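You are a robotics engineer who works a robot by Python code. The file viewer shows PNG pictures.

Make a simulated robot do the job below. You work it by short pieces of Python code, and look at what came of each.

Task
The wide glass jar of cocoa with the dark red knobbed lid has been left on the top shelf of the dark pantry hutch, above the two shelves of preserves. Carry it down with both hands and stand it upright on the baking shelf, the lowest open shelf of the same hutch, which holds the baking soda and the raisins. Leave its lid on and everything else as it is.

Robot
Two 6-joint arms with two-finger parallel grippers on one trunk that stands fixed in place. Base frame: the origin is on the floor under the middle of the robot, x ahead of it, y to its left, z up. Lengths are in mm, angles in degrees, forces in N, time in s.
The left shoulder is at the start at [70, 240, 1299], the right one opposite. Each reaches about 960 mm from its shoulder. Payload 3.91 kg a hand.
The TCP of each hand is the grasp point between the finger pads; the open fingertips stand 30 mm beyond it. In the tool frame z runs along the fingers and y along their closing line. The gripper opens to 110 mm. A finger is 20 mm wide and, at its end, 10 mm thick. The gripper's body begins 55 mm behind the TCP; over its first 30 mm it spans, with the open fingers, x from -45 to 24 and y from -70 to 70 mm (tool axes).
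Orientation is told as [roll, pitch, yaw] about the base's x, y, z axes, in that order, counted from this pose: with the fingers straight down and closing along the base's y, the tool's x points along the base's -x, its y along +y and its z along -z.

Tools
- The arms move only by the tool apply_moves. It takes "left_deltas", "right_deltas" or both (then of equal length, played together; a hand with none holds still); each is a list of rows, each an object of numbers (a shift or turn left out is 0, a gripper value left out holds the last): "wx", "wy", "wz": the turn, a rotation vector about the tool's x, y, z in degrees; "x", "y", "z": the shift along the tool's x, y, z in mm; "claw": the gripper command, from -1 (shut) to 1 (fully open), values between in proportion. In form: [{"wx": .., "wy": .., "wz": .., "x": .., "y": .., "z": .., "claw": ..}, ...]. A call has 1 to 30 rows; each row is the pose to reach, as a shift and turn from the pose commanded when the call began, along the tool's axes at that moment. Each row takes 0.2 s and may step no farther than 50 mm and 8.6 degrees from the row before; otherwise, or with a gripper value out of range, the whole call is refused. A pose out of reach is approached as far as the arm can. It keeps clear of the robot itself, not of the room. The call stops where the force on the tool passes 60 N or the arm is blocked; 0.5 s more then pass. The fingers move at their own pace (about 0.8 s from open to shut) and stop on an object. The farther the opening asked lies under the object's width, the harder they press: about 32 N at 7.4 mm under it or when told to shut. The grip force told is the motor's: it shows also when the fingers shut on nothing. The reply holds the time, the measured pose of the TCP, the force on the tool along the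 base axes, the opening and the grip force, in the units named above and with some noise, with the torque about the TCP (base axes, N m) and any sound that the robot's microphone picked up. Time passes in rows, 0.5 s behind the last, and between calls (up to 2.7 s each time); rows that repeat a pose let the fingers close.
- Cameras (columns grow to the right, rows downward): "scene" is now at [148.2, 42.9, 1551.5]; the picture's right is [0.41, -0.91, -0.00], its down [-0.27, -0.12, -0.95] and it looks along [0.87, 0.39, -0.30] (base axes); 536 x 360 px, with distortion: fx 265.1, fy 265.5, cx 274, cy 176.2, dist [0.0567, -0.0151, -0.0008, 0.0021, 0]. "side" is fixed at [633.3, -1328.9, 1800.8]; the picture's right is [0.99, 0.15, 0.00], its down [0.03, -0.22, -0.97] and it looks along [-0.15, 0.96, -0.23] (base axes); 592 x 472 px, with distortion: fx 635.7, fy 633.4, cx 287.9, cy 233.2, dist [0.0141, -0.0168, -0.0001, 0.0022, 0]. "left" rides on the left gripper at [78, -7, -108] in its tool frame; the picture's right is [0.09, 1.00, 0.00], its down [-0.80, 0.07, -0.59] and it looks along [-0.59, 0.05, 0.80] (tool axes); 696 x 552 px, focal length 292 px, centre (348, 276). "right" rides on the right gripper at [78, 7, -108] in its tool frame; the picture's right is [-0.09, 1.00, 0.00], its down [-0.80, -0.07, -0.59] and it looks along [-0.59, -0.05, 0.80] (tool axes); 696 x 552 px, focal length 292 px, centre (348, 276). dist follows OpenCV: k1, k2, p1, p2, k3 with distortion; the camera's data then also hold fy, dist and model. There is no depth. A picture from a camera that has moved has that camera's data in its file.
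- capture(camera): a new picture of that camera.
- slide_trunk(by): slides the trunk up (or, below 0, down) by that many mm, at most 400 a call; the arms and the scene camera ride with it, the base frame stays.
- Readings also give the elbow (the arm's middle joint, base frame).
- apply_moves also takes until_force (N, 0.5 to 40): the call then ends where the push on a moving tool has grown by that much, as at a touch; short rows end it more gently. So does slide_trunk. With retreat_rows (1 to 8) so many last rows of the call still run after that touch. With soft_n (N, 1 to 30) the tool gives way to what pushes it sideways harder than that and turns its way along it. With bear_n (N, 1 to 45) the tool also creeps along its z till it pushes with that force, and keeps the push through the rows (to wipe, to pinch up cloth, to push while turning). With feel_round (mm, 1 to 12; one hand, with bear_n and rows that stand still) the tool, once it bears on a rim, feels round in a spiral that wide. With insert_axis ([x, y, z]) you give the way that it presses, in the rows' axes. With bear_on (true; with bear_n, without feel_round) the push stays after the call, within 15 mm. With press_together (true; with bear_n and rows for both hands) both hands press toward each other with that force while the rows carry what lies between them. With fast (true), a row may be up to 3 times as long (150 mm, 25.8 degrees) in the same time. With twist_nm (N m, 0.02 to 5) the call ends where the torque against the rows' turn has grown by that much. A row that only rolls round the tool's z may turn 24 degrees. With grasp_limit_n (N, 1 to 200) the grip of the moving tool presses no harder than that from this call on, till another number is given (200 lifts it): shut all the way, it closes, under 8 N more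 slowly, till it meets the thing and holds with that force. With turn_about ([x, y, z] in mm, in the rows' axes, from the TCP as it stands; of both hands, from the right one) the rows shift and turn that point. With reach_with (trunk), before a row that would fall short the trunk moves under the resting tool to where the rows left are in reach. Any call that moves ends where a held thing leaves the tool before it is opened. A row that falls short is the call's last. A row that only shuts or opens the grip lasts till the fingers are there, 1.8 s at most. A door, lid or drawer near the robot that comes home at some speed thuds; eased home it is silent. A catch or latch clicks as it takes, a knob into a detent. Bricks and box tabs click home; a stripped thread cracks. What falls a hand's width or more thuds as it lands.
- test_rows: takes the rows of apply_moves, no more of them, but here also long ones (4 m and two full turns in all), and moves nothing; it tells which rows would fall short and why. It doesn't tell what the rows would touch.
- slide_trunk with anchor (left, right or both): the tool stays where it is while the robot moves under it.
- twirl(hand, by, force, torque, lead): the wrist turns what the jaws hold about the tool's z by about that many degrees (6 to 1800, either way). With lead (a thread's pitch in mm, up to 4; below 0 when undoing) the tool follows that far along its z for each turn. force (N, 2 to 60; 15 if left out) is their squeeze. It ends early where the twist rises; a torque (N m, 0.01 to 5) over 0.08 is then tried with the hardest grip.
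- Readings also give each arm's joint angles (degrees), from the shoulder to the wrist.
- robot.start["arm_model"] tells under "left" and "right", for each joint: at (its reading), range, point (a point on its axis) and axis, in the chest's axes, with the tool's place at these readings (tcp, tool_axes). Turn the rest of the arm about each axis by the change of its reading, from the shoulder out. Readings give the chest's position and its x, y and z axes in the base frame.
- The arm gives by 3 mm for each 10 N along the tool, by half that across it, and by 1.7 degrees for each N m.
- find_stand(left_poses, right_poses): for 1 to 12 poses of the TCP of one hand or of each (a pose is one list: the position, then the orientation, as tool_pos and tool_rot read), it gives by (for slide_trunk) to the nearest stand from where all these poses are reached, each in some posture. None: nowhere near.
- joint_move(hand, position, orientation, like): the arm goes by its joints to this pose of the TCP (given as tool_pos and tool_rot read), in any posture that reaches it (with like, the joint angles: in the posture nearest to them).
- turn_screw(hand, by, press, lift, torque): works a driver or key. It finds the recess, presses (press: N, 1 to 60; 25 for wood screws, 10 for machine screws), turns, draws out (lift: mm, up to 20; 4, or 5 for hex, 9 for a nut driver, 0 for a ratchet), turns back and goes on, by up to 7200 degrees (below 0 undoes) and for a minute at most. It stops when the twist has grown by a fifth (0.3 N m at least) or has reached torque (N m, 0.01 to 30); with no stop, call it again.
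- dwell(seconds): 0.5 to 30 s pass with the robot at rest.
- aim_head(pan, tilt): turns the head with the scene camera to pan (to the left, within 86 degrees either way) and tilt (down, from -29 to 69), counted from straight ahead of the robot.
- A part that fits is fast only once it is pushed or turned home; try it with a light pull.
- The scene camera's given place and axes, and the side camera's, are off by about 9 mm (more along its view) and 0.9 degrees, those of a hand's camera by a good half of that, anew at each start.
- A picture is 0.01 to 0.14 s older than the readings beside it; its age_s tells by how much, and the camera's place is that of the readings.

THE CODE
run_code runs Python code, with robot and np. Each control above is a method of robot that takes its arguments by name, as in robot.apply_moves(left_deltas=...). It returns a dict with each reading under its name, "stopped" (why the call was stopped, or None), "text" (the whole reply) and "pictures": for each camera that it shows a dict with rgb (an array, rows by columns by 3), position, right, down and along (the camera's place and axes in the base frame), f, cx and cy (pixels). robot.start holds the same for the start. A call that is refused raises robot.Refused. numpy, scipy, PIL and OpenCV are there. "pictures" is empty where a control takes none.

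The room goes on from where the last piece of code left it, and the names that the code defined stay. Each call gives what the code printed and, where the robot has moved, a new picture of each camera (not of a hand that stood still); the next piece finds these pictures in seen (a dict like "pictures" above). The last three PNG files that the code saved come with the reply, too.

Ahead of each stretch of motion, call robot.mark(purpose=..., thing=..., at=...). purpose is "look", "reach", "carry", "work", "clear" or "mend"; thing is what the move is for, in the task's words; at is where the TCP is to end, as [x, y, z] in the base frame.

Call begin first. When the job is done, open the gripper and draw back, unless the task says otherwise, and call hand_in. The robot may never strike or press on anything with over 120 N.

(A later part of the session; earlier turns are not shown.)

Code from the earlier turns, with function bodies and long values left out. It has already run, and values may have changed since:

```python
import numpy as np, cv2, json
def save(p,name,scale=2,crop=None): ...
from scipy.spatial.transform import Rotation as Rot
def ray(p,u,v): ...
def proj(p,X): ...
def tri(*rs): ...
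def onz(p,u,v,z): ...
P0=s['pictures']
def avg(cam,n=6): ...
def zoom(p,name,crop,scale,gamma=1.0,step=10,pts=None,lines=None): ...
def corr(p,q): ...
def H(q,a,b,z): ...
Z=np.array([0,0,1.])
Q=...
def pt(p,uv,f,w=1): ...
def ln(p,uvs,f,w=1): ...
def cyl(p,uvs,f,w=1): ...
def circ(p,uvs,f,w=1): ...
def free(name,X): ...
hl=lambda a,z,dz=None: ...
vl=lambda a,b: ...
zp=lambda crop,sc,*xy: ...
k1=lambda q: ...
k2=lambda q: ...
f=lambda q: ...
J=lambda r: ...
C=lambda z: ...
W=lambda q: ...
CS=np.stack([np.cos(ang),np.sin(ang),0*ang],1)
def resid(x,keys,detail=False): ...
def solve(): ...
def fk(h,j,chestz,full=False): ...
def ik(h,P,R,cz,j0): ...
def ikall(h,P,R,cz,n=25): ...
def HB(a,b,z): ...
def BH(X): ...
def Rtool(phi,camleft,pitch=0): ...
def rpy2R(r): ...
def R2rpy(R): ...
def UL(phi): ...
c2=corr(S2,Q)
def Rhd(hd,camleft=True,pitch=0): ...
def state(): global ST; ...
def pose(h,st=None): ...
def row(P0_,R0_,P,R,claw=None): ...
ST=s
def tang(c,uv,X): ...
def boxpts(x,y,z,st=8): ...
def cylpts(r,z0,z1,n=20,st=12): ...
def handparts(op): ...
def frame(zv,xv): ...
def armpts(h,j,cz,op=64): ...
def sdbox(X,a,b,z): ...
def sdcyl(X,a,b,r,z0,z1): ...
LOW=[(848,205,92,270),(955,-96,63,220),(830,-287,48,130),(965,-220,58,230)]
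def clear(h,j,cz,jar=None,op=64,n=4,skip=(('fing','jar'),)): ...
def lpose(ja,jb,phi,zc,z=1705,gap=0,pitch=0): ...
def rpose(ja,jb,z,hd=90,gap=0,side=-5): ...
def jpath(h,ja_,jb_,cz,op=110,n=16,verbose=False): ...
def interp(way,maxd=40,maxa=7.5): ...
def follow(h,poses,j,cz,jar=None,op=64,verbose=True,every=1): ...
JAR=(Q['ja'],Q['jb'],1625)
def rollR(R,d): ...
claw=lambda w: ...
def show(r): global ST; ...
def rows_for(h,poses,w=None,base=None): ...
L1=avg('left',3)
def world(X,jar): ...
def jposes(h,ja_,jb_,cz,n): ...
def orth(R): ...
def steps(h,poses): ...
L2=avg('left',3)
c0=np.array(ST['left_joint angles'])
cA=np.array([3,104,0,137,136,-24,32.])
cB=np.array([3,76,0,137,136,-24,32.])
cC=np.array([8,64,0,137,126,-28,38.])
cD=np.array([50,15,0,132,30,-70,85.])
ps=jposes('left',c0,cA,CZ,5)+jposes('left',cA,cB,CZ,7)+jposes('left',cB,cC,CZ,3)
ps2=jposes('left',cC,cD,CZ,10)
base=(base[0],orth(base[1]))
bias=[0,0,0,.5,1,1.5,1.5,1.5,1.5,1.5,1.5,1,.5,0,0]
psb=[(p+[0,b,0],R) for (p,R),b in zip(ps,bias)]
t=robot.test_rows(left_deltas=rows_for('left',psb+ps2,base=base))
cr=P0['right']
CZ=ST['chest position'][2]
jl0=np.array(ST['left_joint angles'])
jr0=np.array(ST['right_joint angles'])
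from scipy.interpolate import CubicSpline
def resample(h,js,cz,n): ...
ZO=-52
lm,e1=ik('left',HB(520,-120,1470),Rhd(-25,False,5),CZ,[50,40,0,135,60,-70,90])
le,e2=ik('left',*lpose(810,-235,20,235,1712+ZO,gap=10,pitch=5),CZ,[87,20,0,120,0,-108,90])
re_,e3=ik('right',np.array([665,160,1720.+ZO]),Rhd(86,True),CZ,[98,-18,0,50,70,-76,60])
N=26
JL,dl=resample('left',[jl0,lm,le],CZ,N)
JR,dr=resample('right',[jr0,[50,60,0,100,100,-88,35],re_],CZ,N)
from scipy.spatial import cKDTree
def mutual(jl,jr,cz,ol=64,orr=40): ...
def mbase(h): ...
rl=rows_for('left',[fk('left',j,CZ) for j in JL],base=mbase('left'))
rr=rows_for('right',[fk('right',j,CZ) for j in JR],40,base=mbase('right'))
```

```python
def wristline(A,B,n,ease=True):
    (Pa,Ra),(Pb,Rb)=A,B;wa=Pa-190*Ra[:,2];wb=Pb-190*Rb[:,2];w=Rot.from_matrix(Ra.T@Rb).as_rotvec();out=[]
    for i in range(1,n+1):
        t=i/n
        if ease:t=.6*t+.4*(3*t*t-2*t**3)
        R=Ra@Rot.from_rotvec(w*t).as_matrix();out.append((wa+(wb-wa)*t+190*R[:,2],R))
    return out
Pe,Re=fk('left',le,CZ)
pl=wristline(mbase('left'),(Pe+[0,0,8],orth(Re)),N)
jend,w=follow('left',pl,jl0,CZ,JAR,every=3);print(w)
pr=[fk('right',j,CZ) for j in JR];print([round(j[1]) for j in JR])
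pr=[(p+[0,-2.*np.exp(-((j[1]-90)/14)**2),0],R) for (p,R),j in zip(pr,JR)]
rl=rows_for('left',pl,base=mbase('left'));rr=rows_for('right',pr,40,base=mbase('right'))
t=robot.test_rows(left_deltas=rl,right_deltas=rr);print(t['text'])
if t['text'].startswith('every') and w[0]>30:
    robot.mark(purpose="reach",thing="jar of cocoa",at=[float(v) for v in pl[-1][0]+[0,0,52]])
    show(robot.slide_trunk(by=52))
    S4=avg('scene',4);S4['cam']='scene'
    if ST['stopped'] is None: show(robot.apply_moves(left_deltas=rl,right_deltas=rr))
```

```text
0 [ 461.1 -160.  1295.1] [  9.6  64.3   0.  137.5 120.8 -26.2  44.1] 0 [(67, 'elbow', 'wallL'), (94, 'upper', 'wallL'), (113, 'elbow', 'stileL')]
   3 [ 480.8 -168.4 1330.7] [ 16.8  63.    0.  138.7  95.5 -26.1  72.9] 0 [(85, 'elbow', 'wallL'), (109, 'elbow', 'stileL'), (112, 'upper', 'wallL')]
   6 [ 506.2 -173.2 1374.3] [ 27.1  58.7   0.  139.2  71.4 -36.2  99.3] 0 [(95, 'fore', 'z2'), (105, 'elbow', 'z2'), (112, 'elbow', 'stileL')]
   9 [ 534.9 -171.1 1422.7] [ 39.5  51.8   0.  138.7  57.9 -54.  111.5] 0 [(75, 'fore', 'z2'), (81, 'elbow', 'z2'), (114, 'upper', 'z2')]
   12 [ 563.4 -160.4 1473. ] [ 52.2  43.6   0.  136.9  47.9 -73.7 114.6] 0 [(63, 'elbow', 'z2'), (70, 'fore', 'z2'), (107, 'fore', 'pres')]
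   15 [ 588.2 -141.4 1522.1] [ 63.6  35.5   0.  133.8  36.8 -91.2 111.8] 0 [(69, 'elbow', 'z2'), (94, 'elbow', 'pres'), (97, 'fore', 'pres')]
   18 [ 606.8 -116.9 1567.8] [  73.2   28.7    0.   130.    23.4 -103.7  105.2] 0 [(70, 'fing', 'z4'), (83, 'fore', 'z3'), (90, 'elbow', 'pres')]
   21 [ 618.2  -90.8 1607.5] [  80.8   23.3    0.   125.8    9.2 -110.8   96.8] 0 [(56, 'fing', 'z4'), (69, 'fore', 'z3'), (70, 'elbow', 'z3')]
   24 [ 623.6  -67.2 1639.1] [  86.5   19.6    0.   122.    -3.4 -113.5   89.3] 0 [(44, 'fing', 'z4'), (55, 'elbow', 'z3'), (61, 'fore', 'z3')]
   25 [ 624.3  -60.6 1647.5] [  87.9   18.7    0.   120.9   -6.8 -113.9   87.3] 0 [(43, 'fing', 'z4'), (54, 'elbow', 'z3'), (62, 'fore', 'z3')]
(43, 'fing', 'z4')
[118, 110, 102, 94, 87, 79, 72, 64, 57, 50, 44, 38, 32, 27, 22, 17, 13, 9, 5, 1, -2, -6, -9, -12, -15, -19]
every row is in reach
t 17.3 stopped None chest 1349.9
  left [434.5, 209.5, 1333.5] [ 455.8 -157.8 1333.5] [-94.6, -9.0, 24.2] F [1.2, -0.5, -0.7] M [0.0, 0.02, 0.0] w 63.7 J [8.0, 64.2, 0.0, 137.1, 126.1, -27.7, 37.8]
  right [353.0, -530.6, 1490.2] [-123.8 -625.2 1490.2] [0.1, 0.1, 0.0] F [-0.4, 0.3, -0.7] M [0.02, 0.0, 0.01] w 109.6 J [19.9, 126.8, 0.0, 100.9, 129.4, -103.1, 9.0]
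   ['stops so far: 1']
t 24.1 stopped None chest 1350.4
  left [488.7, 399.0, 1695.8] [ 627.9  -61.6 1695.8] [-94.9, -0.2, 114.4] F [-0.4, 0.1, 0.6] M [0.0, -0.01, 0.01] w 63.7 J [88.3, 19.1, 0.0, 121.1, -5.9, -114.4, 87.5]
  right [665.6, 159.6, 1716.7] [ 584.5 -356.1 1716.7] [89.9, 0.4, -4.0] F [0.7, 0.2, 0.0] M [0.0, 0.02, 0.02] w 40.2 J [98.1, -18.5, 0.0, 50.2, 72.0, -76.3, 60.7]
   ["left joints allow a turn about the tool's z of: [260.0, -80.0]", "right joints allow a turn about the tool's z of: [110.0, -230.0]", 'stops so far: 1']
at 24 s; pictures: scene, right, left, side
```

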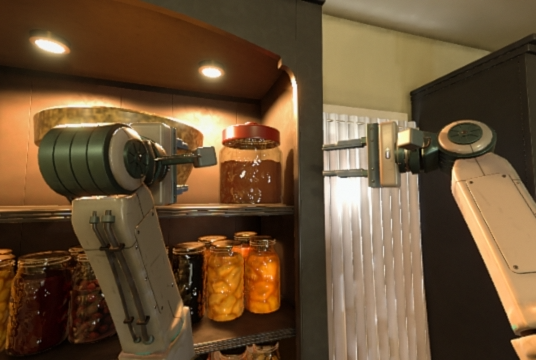

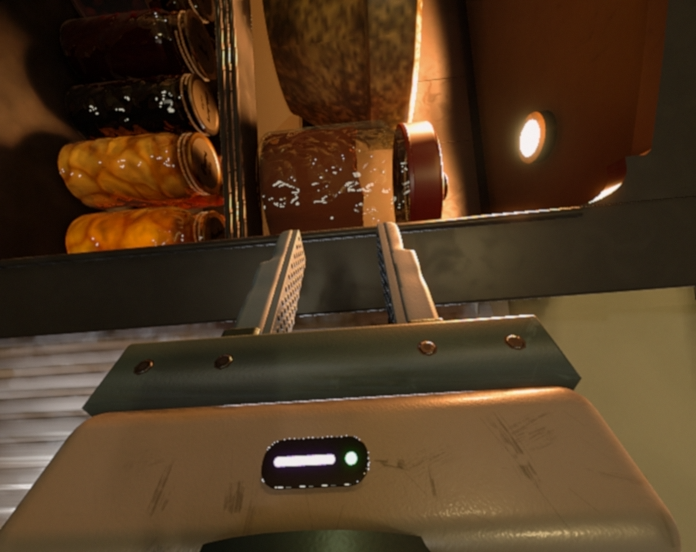

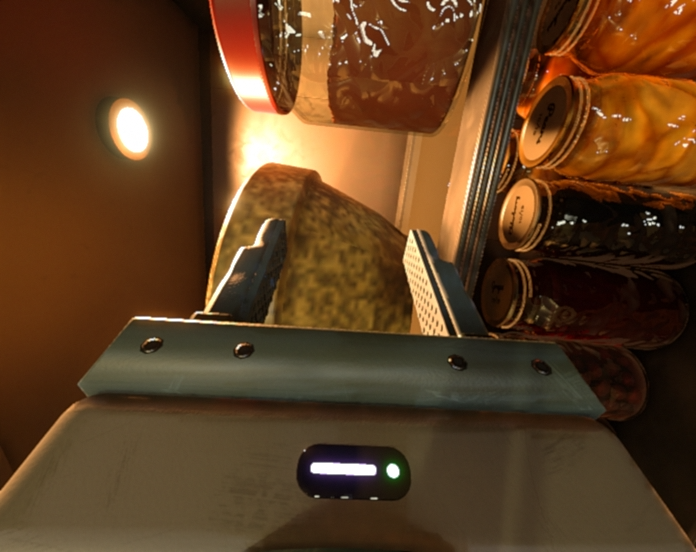

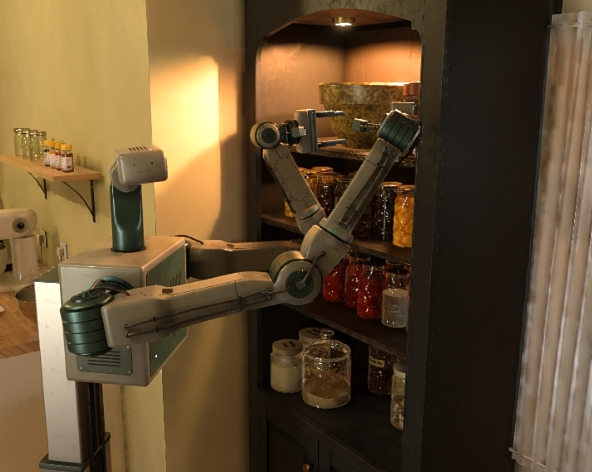

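```python
def grab(n=4):
    o={}
    for c in('scene','left','right','side'):
        o[c]=avg(c,n);o[c]['cam']=c
    return o
G1=grab();ST1=ST
def ring(a,b,z,r): return HB(a,b,z)+r*CS[::10]
def seg(A,B,n=30): return np.linspace(HB(*A),HB(*B),n)
def model_lines(jar=None):
    q=Q;L=[]
    for z in (q['z4'],q['z4']-q['tsh'],q['z3'],q['z2'],q['z2']-q['tsh']):L.append(seg((q['ash'],q['bR'],z),(q['ash'],q['bL'],z)))
    L.append(seg((q['af'],q['bR'],q['z1']),(q['af'],q['bL'],q['z1'])))
    for a,b in(('af','bR'),('ash','bR'),('af','bRo')):L.append(seg((q[a],q[b],q['z1']),(q[a],q[b],1930),60))
    L.append(seg((q['ash'],q['bwR'],q['z4']),(q['ab'],q['bwR'],q['z4'])))
    L.append(ring(q['wa'],q['wb'],q['wz'],q['wr']))
    if jar is not None:
        a,b,z=jar;L+=[ring(a,b,z+8,q['jr']),ring(a,b,z+130,q['jr']),ring(a,b,z+q['zl0']-q['z4'],q['lr']),ring(a,b,z+q['zl1']-q['z4'],q['lr'])]
    return L
def tips(h,st=None):
    st=st or ST;P,R=pose(h,st);w=st[h+'_grip_width']/2
    return np.array([P+R@[x,sg*y,30] for x in(-10,10) for sg in(-1,1) for y in(w,w+10)])
TP=np.vstack([tips('left'),tips('right')])
ML=model_lines(JAR)
zoom(corr(G1['scene'],Q),'a.png',(150,90,400,240),6,0.7,pts=TP,lines=ML)
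zoom(corr(G1['left'],Q),'b.png',(180,0,560,330),4,0.7,step=20,pts=TP,lines=ML)
zoom(corr(G1['right'],Q),'c.png',(180,0,560,330),4,0.6,step=20,pts=TP,lines=ML)
```

```text
at 24 s; pictures: a.png, b.png, c.png
```

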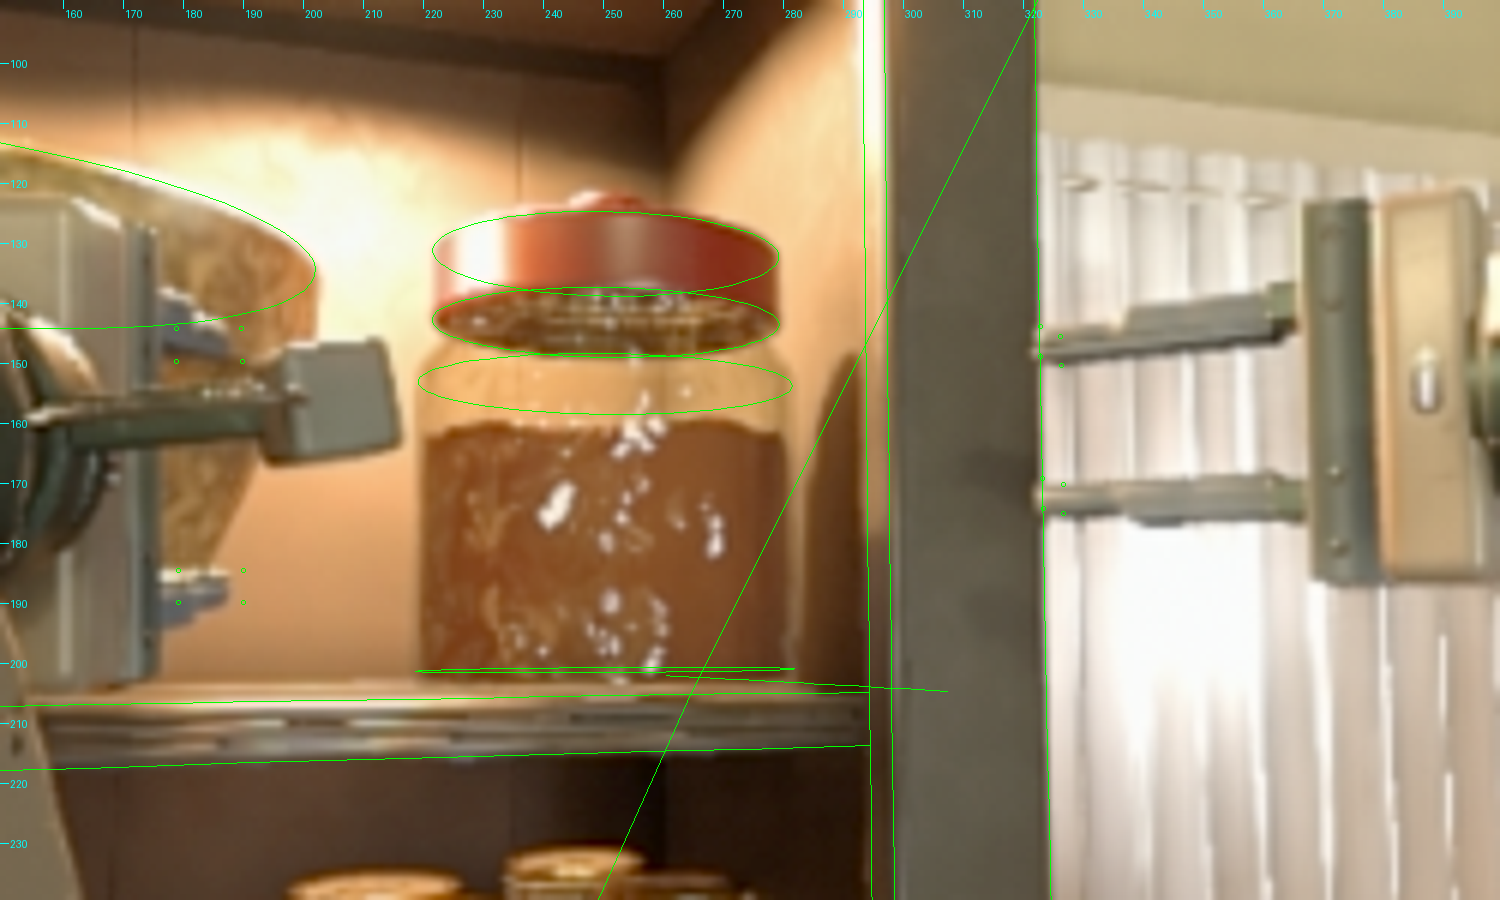

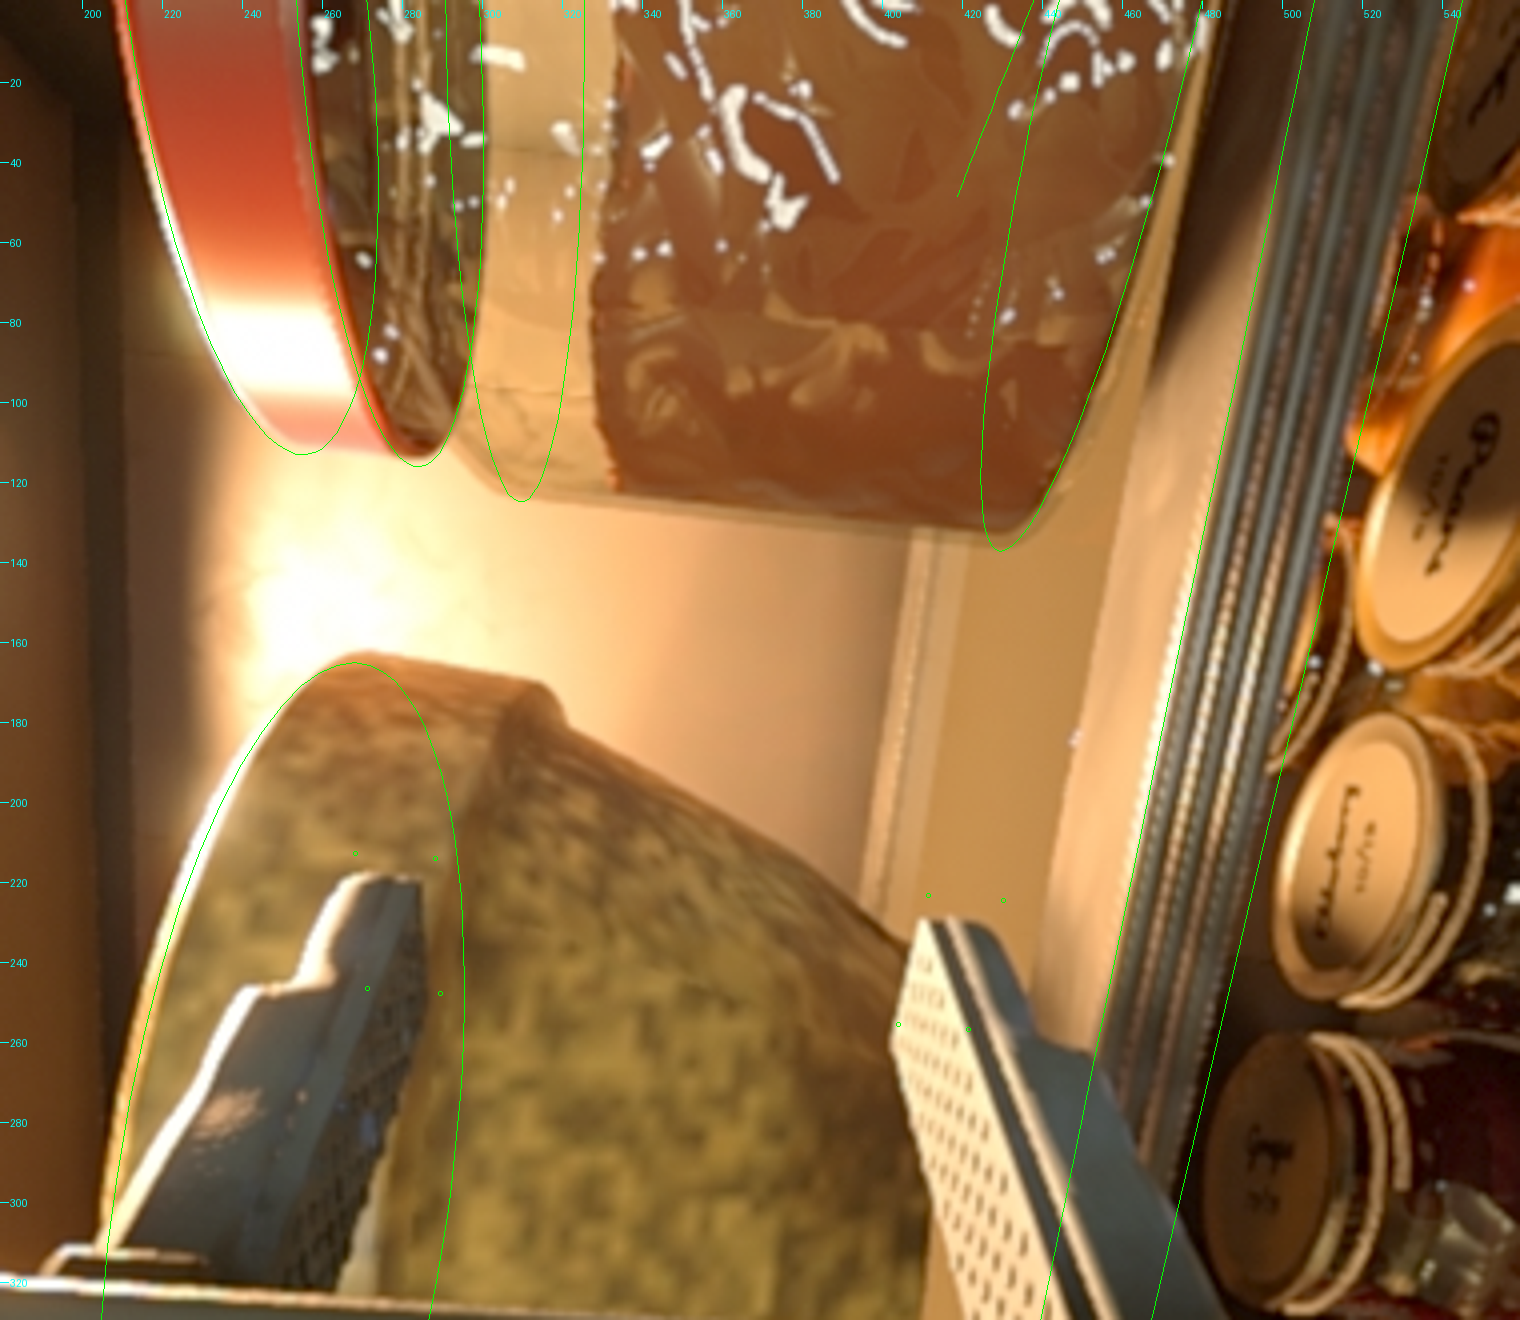

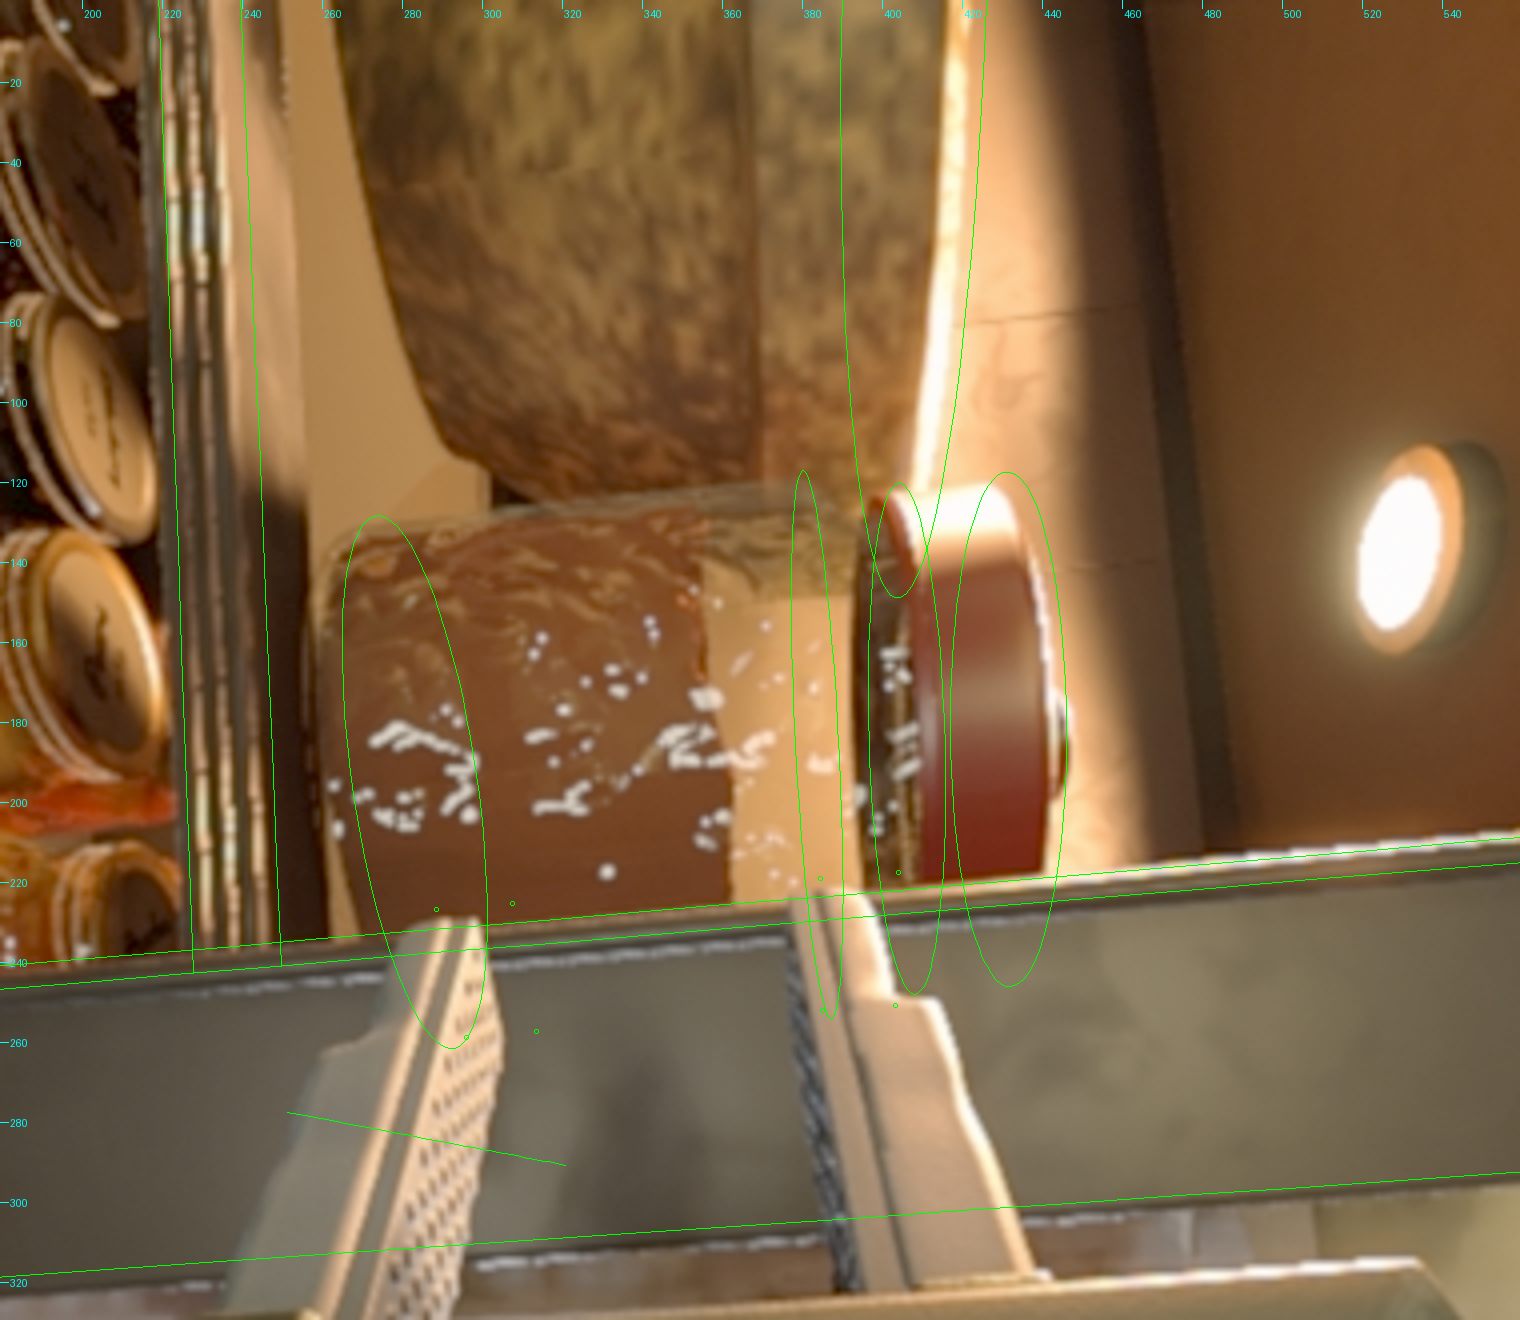

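```python
gl,gr,gs=G1['left'],G1['right'],G1['scene']
z4=lambda *xy:zp((180,0),4,*xy);z6=lambda *xy:zp((150,90),6,*xy)
def toolpt(h,v,st=ST1):
    P,R=pose(h,st);X=P+R@np.array(v,float);return lambda q:X
wl=ST1['left_grip_width']/2;wr_=ST1['right_grip_width']/2
pt(gl,z4((421,878))[0],toolpt('left',[9.5,-wl,29.5]),.4);pt(gl,z4((919,919))[0],toolpt('left',[9.5,wl,29.5]),.4);pt(gl,z4((889,1042))[0],toolpt('left',[-9.5,wl,29.5]),.4)
pt(gr,z4((478,918))[0],toolpt('right',[9.5,-wr_,29.5]),.4);pt(gr,z4((790,893))[0],toolpt('right',[9.5,wr_,29.5]),.4);pt(gr,z4((504,1040))[0],toolpt('right',[-9.5,-wr_,29.5]),.4)
pt(gs,z6((1034,484))[0],toolpt('right',[9.5,-wr_,30]),.7);pt(gs,z6((1031,358))[0],toolpt('right',[9.5,wr_,30]),.7)
pt(gs,z6((230,571))[0],toolpt('left',[9.5,wl,29.5]),.7);pt(gs,z6((229,359))[0],toolpt('left',[9.5,-wl,29.5]),.7)
cyl(gl,z4((560,503),(940,541)),J('jr'));cyl(gl,z4((380,453)),J('lr'));cyl(gr,z4((450,516),(740,482)),J('jr'));cyl(gr,z4((940,486)),J('lr'))
circ(gl,z4((310,130),(345,320),(484,200)),C('zl0'),.7);circ(gl,z4((130,100),(195,310)),C('zl1'),.7)
circ(gr,z4((920,760),(853,700)),C('zl0'),.7);circ(gr,z4((1048,660),(1046,840)),C('zl1'),.7)
ln(gr,z4((200,981),(650,943),(1300,888)),vl('af','bR'),.5);ln(gr,z4((200,952),(650,912),(1300,850)),vl('ash','bR'),.5);ln(gr,z4((550,1264),(1200,1215)),vl('af','bRo'),.5)
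ln(gr,z4((137,60),(152,430),(174,830)),hl('ash','z4','tsh'),.4);ln(gr,z4((218,60),(240,500),(266,900)),hl('ash','z4'),.4)
ln(gl,z4((1300,50),(1205,520),(1135,880)),hl('ash','z4'),.4);ln(gl,z4((1450,50),(1345,480),(1268,830)),hl('ash','z4','tsh'),.4)
circ(gl,z4((365,651),(290,705),(200,830),(140,1000),(105,1200)),W,.5);circ(gr,z4((970,30),(950,280),(932,470)),W,.4)
cyl(gs,z6((418,420),(416,640),(792,420),(796,640)),J('jr'))
solve()
JAR=(Q['ja'],Q['jb'],Q['z4'])
print(HB(*JAR),HB(Q['af'],Q['bR'],0),HB(Q['ash'],Q['bR'],0))
zoom(corr(L1,Q),'a.png',(150,0,500,330),4,0.5,step=20,lines=model_lines()[:9]+[seg((Q['ash'],Q['bwR'],Q[k]),(Q['ab'],Q['bwR'],Q[k])) for k in('z1','z2')])
zoom(corr(L2,Q),'b.png',(450,90,696,420),4,0.45,step=20,lines=model_lines()[:9]+[seg((Q['ash'],Q['bwR'],Q[k]),(Q['ab'],Q['bwR'],Q[k])) for k in('z1',)]+[ring(a,b,Q['z1']+15,r) for a,b,r,h in LOW[1:]])
```

```text
th 44.9±0.1; af 681.2±1.6; ash 700.5±1.3; bL 407.1±4.4; bR -313.4±2.0; bRo -377.9±2.0; bLo 470.9±4.8; z1 714.9±3.2; z2 1100.6±1.8; z3 1368.2±1.8; z4 1625.3±0.7; tsh 20.0±0.7; ak 657.1±2.4; bk1 76.9±3.2; bk2 18.3±3.0; zk 581.6±4.4; ja 808.1±1.9; jb -237.4±2.2; jr 80.5±0.7; lr 74.2±0.8; zl0 1780.8±0.8; zl1 1812.1±0.9; bn -273.3±2.8; zn 1958.6±2.0; ab 1096.5±7.8; bwR -346.8±5.5; bwL 440.5±5.9; zc 2017.9±3.6; wa 896.2±9.5; wb 58.1±4.8; wr 179.0±5.3; wz 1814.3±2.3; scene_r0 -0.3±0.1; scene_t0 1.6±2.0; scene_r1 1.0±0.2; scene_t1 1.0±1.7; scene_r2 0.1±0.1; scene_t2 5.8±1.7; side_r0 0.3±0.1; side_t0 -2.7±1.9; side_r1 -0.1±0.1; side_t1 3.8±2.2; side_r2 -0.4±0.1; side_t2 -5.8±3.4; left_r0 -0.2±0.1; left_t0 3.0±0.7; left_r1 -0.2±0.2; left_t1 -2.1±0.6; left_r2 0.2±0.2; left_t2 3.5±1.3; right_r0 -0.1±0.2; right_t0 3.9±0.9; right_r1 0.1±0.2; right_t1 -1.3±0.8; right_r2 0.2±0.2; right_t2 -0.7±1.6; gk0 450.8±3.1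; gk1 723.7±8.1; gk2 975.7±5.6; sl0 302.5±2.7; sl1 795.1±9.9; sl2 889.1±7.0; pk0 675.0±3.2; pk1 519.2±4.0; pk2 1201.5±2.7; li0 478.2±2.6; li1 793.0±6.7; li2 2000.8±3.1
('ln', 'side', array([263.5, 219.5]), array([2.5]))
('ln', 'side', array([309.5, 233.5]), array([2.4]))
('ln', 'side', array([369.5, 252.1]), array([1.9]))
('ln', 'scene', array([436.2,   4.5]), array([-1.7]))
('pt', 'scene', array([128. , 227.5]), array([2.5, 0.5]))
('ln', 'right', array([229.5, 244.8]), array([3.3]))
('ln', 'right', array([342. , 235.2]), array([3.8]))
('ln', 'right', array([504.5, 221.5]), array([3.6]))
('ln', 'right', array([229.5, 237.5]), array([-7.9]))
('ln', 'right', array([342. , 227.5]), array([-8.9]))
('ln', 'right', array([504.5, 212. ]), array([-9.2]))
('ln', 'right', array([246. , 224.5]), array([1.9]))
('circ', 'left', array([252. , 175.8]), array([2.7]))
[ 740.3  401.8 1625.3] [703.9 258.4   0. ] [717.6 272.    0. ]
at 24 s; pictures: a.png, b.png
```

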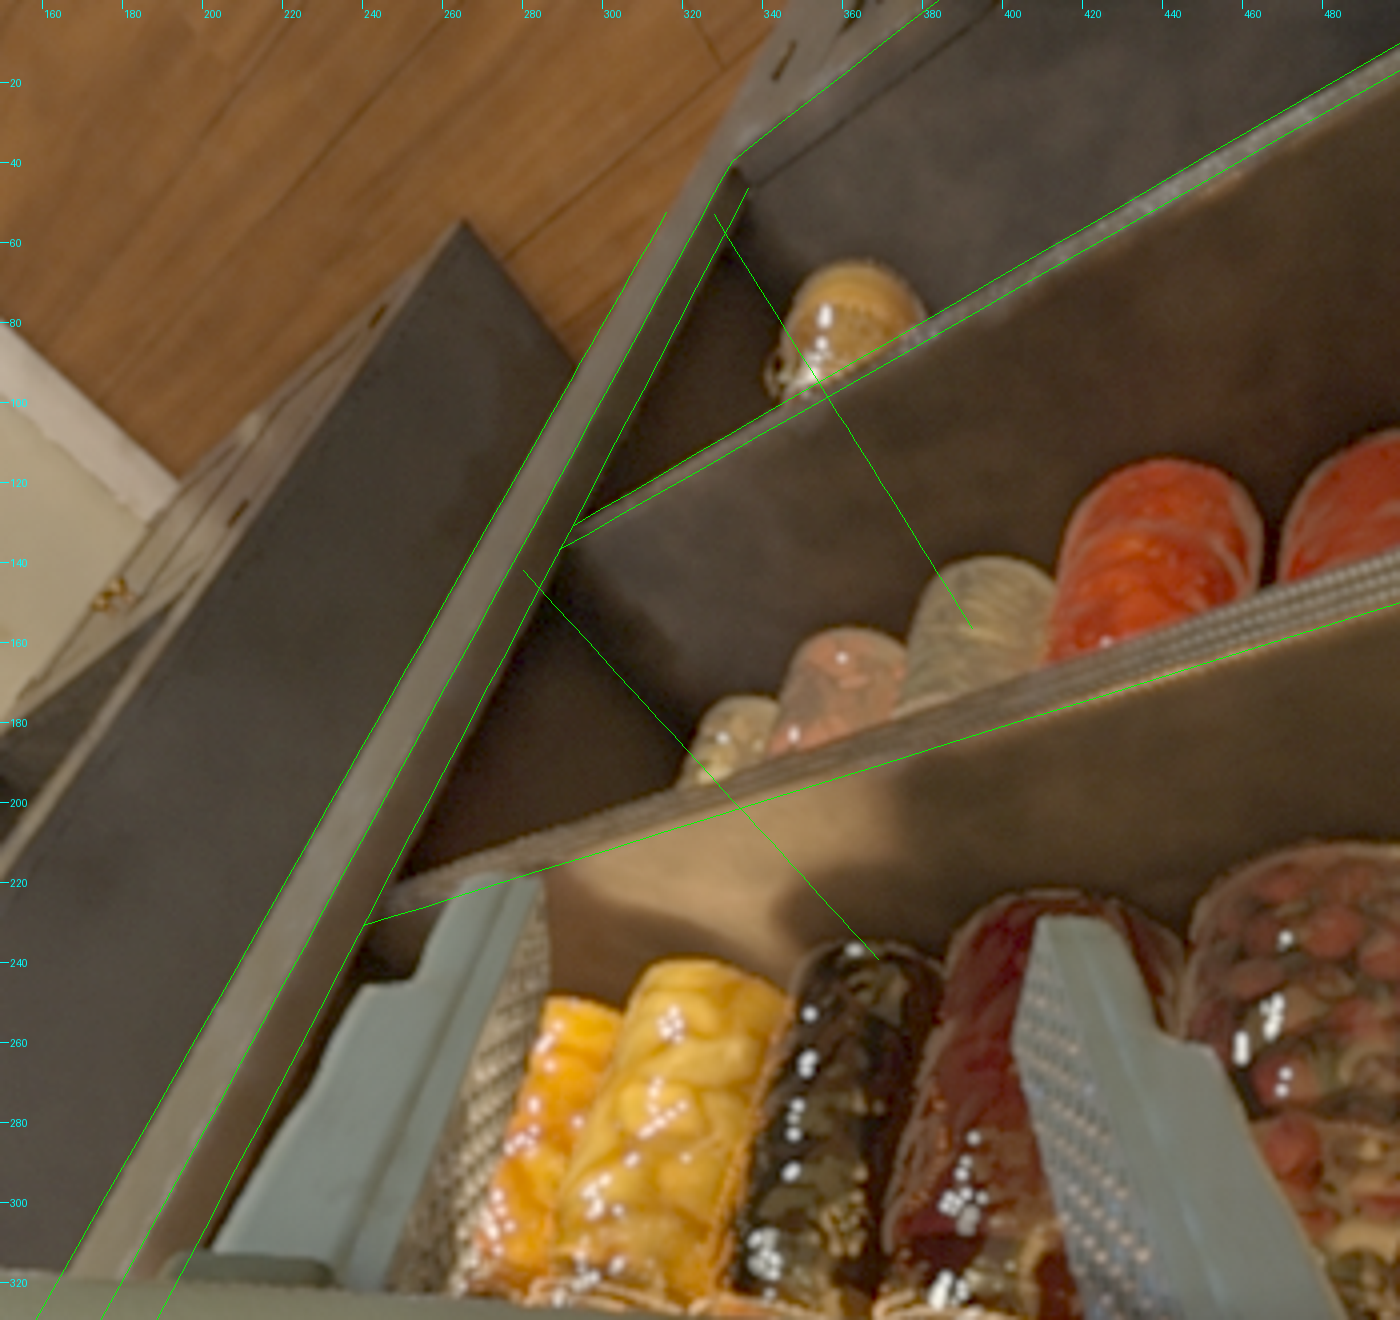

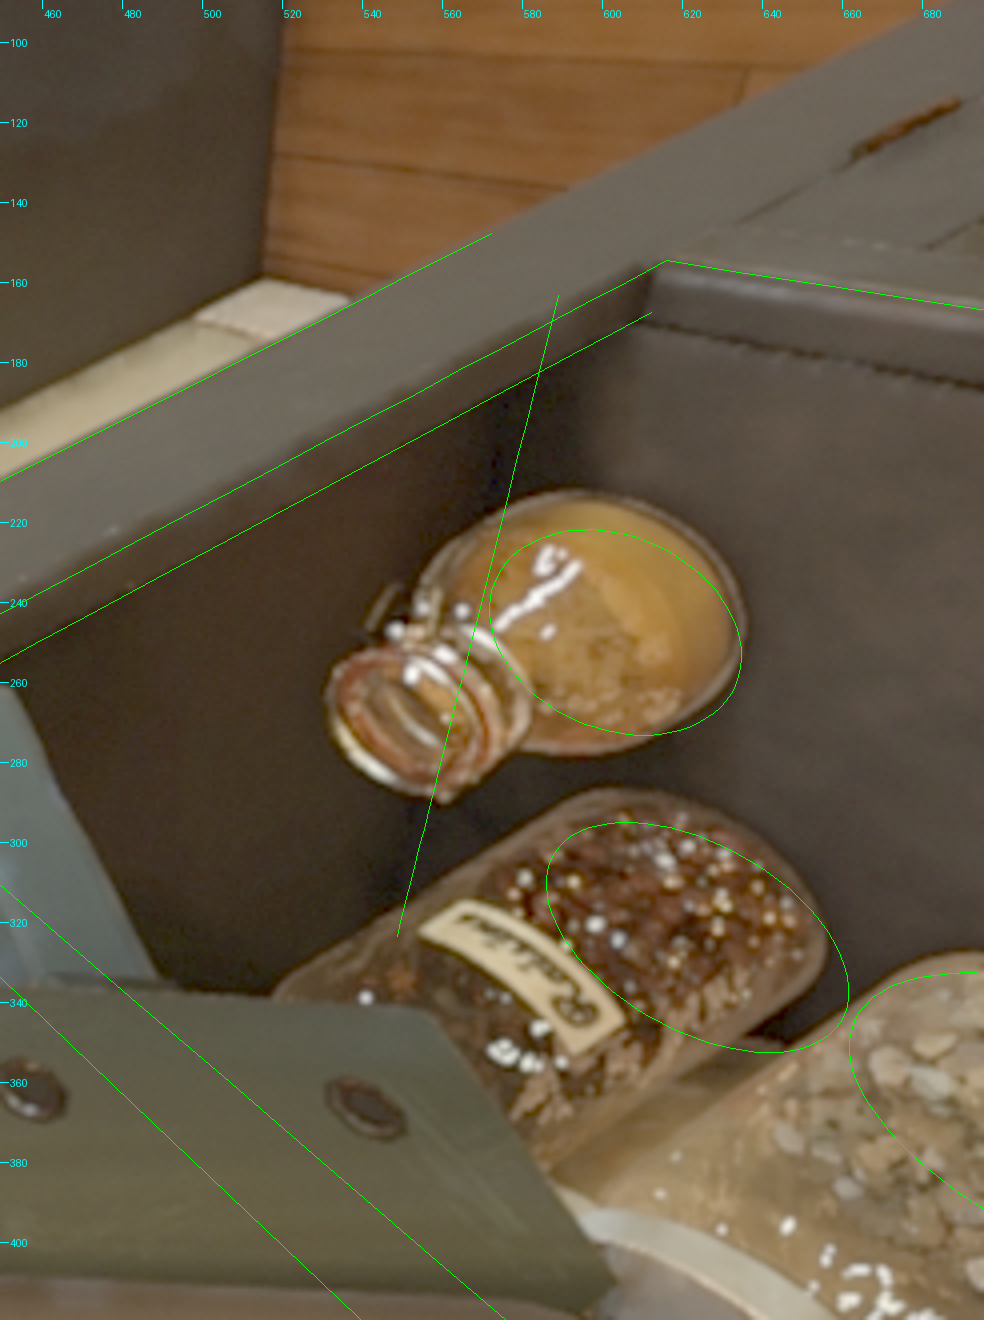

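```python
Q['bR']=-311.5;Q['ash']=701.5
LOW[2]=(822,-290,52,130);LOW[3]=(955,-225,58,230);LOW[1]=(948,-98,63,220)
CZ=ST['chest position'][2]
ja,jb=Q['ja'],Q['jb']
way=[pose('left'),lpose(ja,jb,20,170,1708,gap=8,pitch=1),lpose(ja,jb,20,40,1707,gap=7),lpose(ja,jb,20,15,1707,gap=6),lpose(ja,jb,20,3,1707,gap=5)]
pl=interp(way,33)
jend,w=follow('left',pl,ST['left_joint angles'],CZ,JAR);print(w)
rl=rows_for('left',pl);t=robot.test_rows(left_deltas=rl);print(t['text'])
if t['text'].startswith('every') and w[0]>=9:
    robot.mark(purpose="reach",thing="jar of cocoa",at=[float(v) for v in pl[-1][0]])
    show(robot.apply_moves(left_deltas=rl))
    if ST['stopped'] is None and np.linalg.norm(ST['left_force'])<4:
        pl=interp([pose('left'),lpose(ja,jb,20,3,1707,gap=-17)],6)
        robot.mark(purpose="work",thing="jar of cocoa, slid to the front of the top shelf",at=[float(v) for v in pl[-1][0]])
        show(robot.apply_moves(left_deltas=rows_for('left',pl),until_force=28))
```

```text
0 [ 655.   -74.3 1700.4] [  87.1   19.5    0.   116.    -5.5 -110.3   88.6] 0 [(37, 'fing', 'z4'), (43, 'elbow', 'z3'), (55, 'fore', 'z3')]
   1 [ 682.1  -86.8 1705. ] [  87.4   19.3    0.   110.8   -5.8 -107.3   89. ] 0 [(34, 'fing', 'z4'), (43, 'elbow', 'z3'), (54, 'fore', 'z3')]
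   2 [ 712.5  -98.1 1705.5] [  86.5   20.2    0.   106.3   -4.8 -102.4   90.1] 0 [(33, 'body', 'z4'), (33, 'fing', 'z4'), (41, 'elbow', 'z3')]
   3 [ 743.  -109.5 1706. ] [ 86.1  20.7   0.  101.5  -4.2 -97.5  90.8] 0 [(10, 'body', 'z4'), (33, 'fing', 'z4'), (40, 'elbow', 'z3')]
   4 [ 773.4 -120.8 1706.5] [ 86.1  21.    0.   96.4  -3.9 -92.6  91.2] 0 [(11, 'body', 'z4'), (34, 'fing', 'z4'), (35, 'fing', 'bowl')]
   5 [ 803.9 -132.1 1707. ] [ 86.5  21.2   0.   90.8  -3.7 -87.7  91.4] 0 [(12, 'body', 'z4'), (22, 'box', 'bowl'), (24, 'body', 'bowl')]
   6 [ 827.  -141.6 1707. ] [ 87.   21.1   0.   86.3  -3.8 -83.7  91.5] 0 [(12, 'body', 'z4'), (14, 'box', 'bowl'), (17, 'body', 'bowl')]
   7 [ 838.  -146.7 1707. ] [ 87.4  21.    0.   84.   -4.  -81.7  91.5] 0 [(12, 'body', 'jar'), (12, 'body', 'z4'), (12, 'box', 'bowl')]
(10, 'body', 'z4')
every row is in reach
t 27.1 stopped None chest 1350.4
  left [694.0, 487.3, 1707.7] [ 835.7 -144.1 1707.7] [-89.8, 0.1, 115.2] F [-0.8, 0.9, -0.5] M [0.0, 0.02, -0.04] w 63.7 J [87.9, 20.7, 0.0, 84.8, -4.6, -82.8, 91.5]
  right [665.3, 160.1, 1716.7] [ 584.5 -355.8 1716.7] [89.9, 0.4, -4.0] F [0.1, 1.0, -0.5] M [0.03, 0.0, 0.03] w 40.2 J [98.1, -18.5, 0.0, 50.3, 72.0, -76.3, 60.7]
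   ["left joints allow a turn about the tool's z of: [260.0, -80.0]", 'stops so far: 1']
t 28.7 stopped None chest 1350.0
  left [705.9, 470.5, 1707.0] [ 832.2 -164.4 1707. ] [-90.3, 0.5, 115.1] F [-1.1, 3.8, 1.8] M [-0.15, -0.04, 0.07] w 64.0 J [87.9, 18.1, 0.0, 84.0, -7.2, -81.6, 92.1]
  right [664.1, 161.1, 1716.3] [ 584.4 -354.3 1716.3] [89.9, 0.4, -4.1] F [1.3, 0.0, -0.4] M [0.01, -0.04, 0.0] w 40.2 J [98.0, -18.4, 0.0, 50.4, 72.1, -76.4, 60.8]
   ["left joints allow a turn about the tool's z of: [260.0, -80.0]", 'stops so far: 1']
at 29 s; pictures: scene, left, side
```

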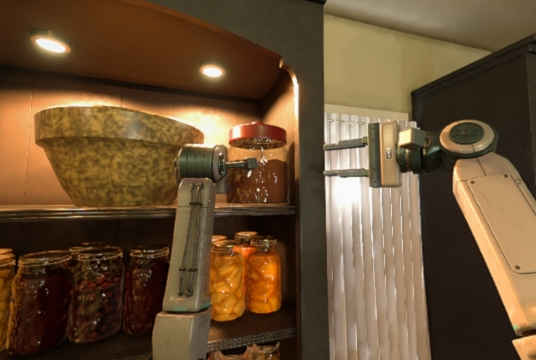

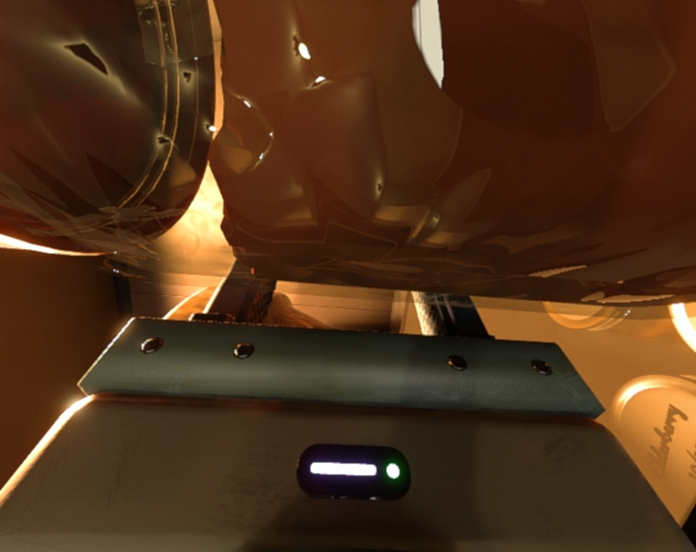

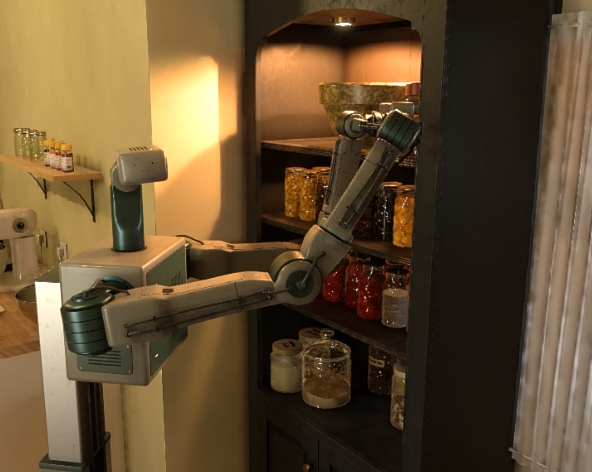

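```python
from scipy.ndimage import map_coordinates,gaussian_filter
def lidfit(G,guess,cams=('scene','right'),rng=16,fitz=False):
    q=Q;data=[(corr(G[c],q),gaussian_filter(np.sqrt(G[c]['rgb']/255.),(.6,.6,0))) for c in cams]
    def score(a,b,z):
        tot=0
        for c,im in data:
            C0=HB(a,b,z+q['zl0']-q['z4']);h=q['zl1']-q['zl0'];v=c['position']-C0;D=np.hypot(v[0],v[1]);t0=np.arctan2(v[1],v[0]);al=np.arccos(q['lr']/D);e=1.1*D/c['f']
            dirs=lambda t:np.stack([np.cos(t),np.sin(t),0*t],1)
            dd=dirs(t0+np.linspace(-al,al,16));A=[];B=[]
            for zz in(0,h):X=C0+q['lr']*dd+[0,0,zz];A.append(X+[0,0,e]);B.append(X-[0,0,e])
            for sg in(-1,1):
                d=dirs(np.full(10,t0+sg*al));X=C0+q['lr']*d+np.outer(np.linspace(2,h-2,10),Z);A.append(X+e*d);B.append(X-e*d)
            A=proj(c,np.vstack(A));B=proj(c,np.vstack(B))
            sa=np.stack([map_coordinates(im[...,k],[A[:,1],A[:,0]],order=1,mode='nearest')-map_coordinates(im[...,k],[B[:,1],B[:,0]],order=1,mode='nearest') for k in range(3)],1)
            tot+=np.sqrt(np.linalg.norm(sa,axis=1)).mean()
        return tot
    best=max((score(guess[0]+da,guess[1]+db,guess[2]),guess[0]+da,guess[1]+db,guess[2]) for da in np.arange(-rng,rng+1,4) for db in np.arange(-rng,rng+1,2))
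    g=best[1:];best=max((score(g[0]+da,g[1]+db,g[2]+dz),g[0]+da,g[1]+db,g[2]+dz) for da in np.arange(-4,5,1) for db in np.arange(-2,2.1,.5) for dz in (np.arange(-6,7,2) if fitz else [0]))
    return np.array(best)
print(lidfit(G1,JAR))
u,l=UL(20);P,R=pose('left');R=Rtool(20,False)
pl=interp([(P,R),(P-l*22,R)],4)
robot.mark(purpose="work",thing="jar of cocoa, slid to the front of the top shelf",at=[float(v) for v in P-l*15-30*(u+HB(1,0,0))])
show(robot.apply_moves(left_deltas=rows_for('left',pl,base=(P,R)),until_force=8))
G=grab(2);P,R=pose('left');jg=BH(P+R@[90.5,0,4]);print(jg);jf=lidfit(G,(jg[0],jg[1],Q['z4']));print(jf)
```

```text
[   0.9  809.1 -237.4 1625.3]
t 30.9 stopped stopped in row 6 (left hand): the force on the tool changed by as much as was asked; the commanded pose now lies on the row's line, as far along as the tool got chest 1349.4
  left [712.2, 457.2, 1708.8] [ 827.3 -178.3 1708.8] [-90.2, 0.5, 115.1] F [-2.2, 6.6, -1.2] M [-0.11, -0.08, 0.1] w 63.6 J [88.0, 15.9, 0.0, 83.5, -9.4, -81.3, 92.3]
  right [665.0, 162.1, 1716.9] [ 585.7 -354.2 1716.9] [89.8, 0.2, -4.0] F [0.0, 0.3, -0.6] M [0.02, -0.01, -0.03] w 40.2 J [98.0, -18.5, 0.0, 50.6, 72.0, -76.4, 60.9]
   ["left joints allow a turn about the tool's z of: [260.0, -80.0]", 'stops so far: 1', "stopped in row 6 (left hand): the force on the tool changed by as much as was asked; the commanded pose now lies on the row's line, as far along as the tool got"]
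[ 800.5 -264.8 1709.6]
[   0.8  792.5 -267.3 1625.3]
at 31 s; pictures: scene, left, side
```

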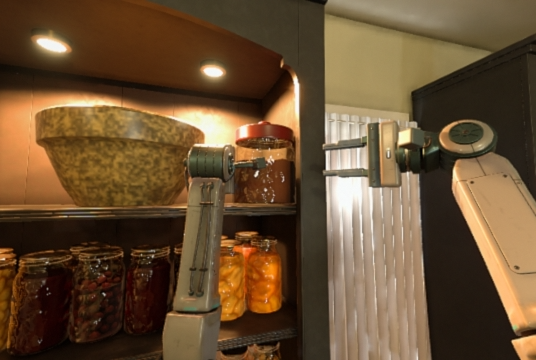

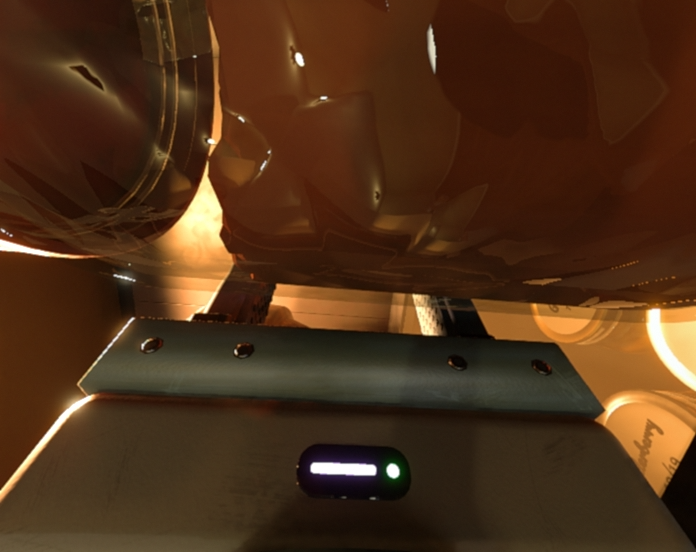

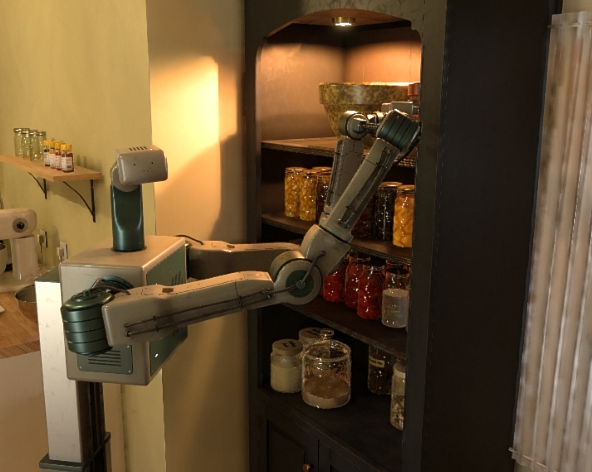

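```python
u,l=UL(20);P,_=pose('left');R=Rtool(20,False)
Pt=P-28*(u+HB(1,0,0))-l*1.5
pl=interp([(P,R),(Pt,R)],5)
show(robot.apply_moves(left_deltas=rows_for('left',pl,base=(P,R)),until_force=18))
G=grab(2);P,R=pose('left');jg=BH(P+R@[90.5,0,31]);print(jg);jf=lidfit(G,(jg[0],jg[1],Q['z4']),rng=24);print(jf)
ML=model_lines(jf[1:]);TP=np.vstack([tips('left'),tips('right')])
zoom(corr(G['scene'],Q),'a.png',(170,90,370,240),5,0.7,pts=TP,lines=ML[:2]+ML[6:])
zoom(corr(G['right'],Q),'c.png',(160,0,560,330),3,0.6,step=20,pts=TP,lines=ML)
```

```text
t 33.9 stopped None chest 1351.3
  left [670.5, 424.8, 1706.1] [ 774.9 -171.9 1706.1] [-90.1, 0.5, 115.5] F [-0.4, 9.2, 0.2] M [-0.18, 0.02, 0.24] w 63.6 J [87.0, 13.4, 0.0, 92.6, -12.1, -89.4, 91.1]
  right [664.8, 163.6, 1716.6] [ 586.6 -353.  1716.6] [89.8, 0.2, -4.0] F [0.0, 0.3, -0.7] M [-0.02, -0.02, -0.01] w 40.2 J [98.1, -18.5, 0.0, 50.5, 72.0, -76.3, 60.8]
   ["left joints allow a turn about the tool's z of: [260.0, -80.0]", 'stops so far: 1']
[ 774.2 -267.5 1706.9]
[   0.8  773.2 -268.  1625.3]
at 34 s; pictures: scene, left, side, a.png, c.png
```

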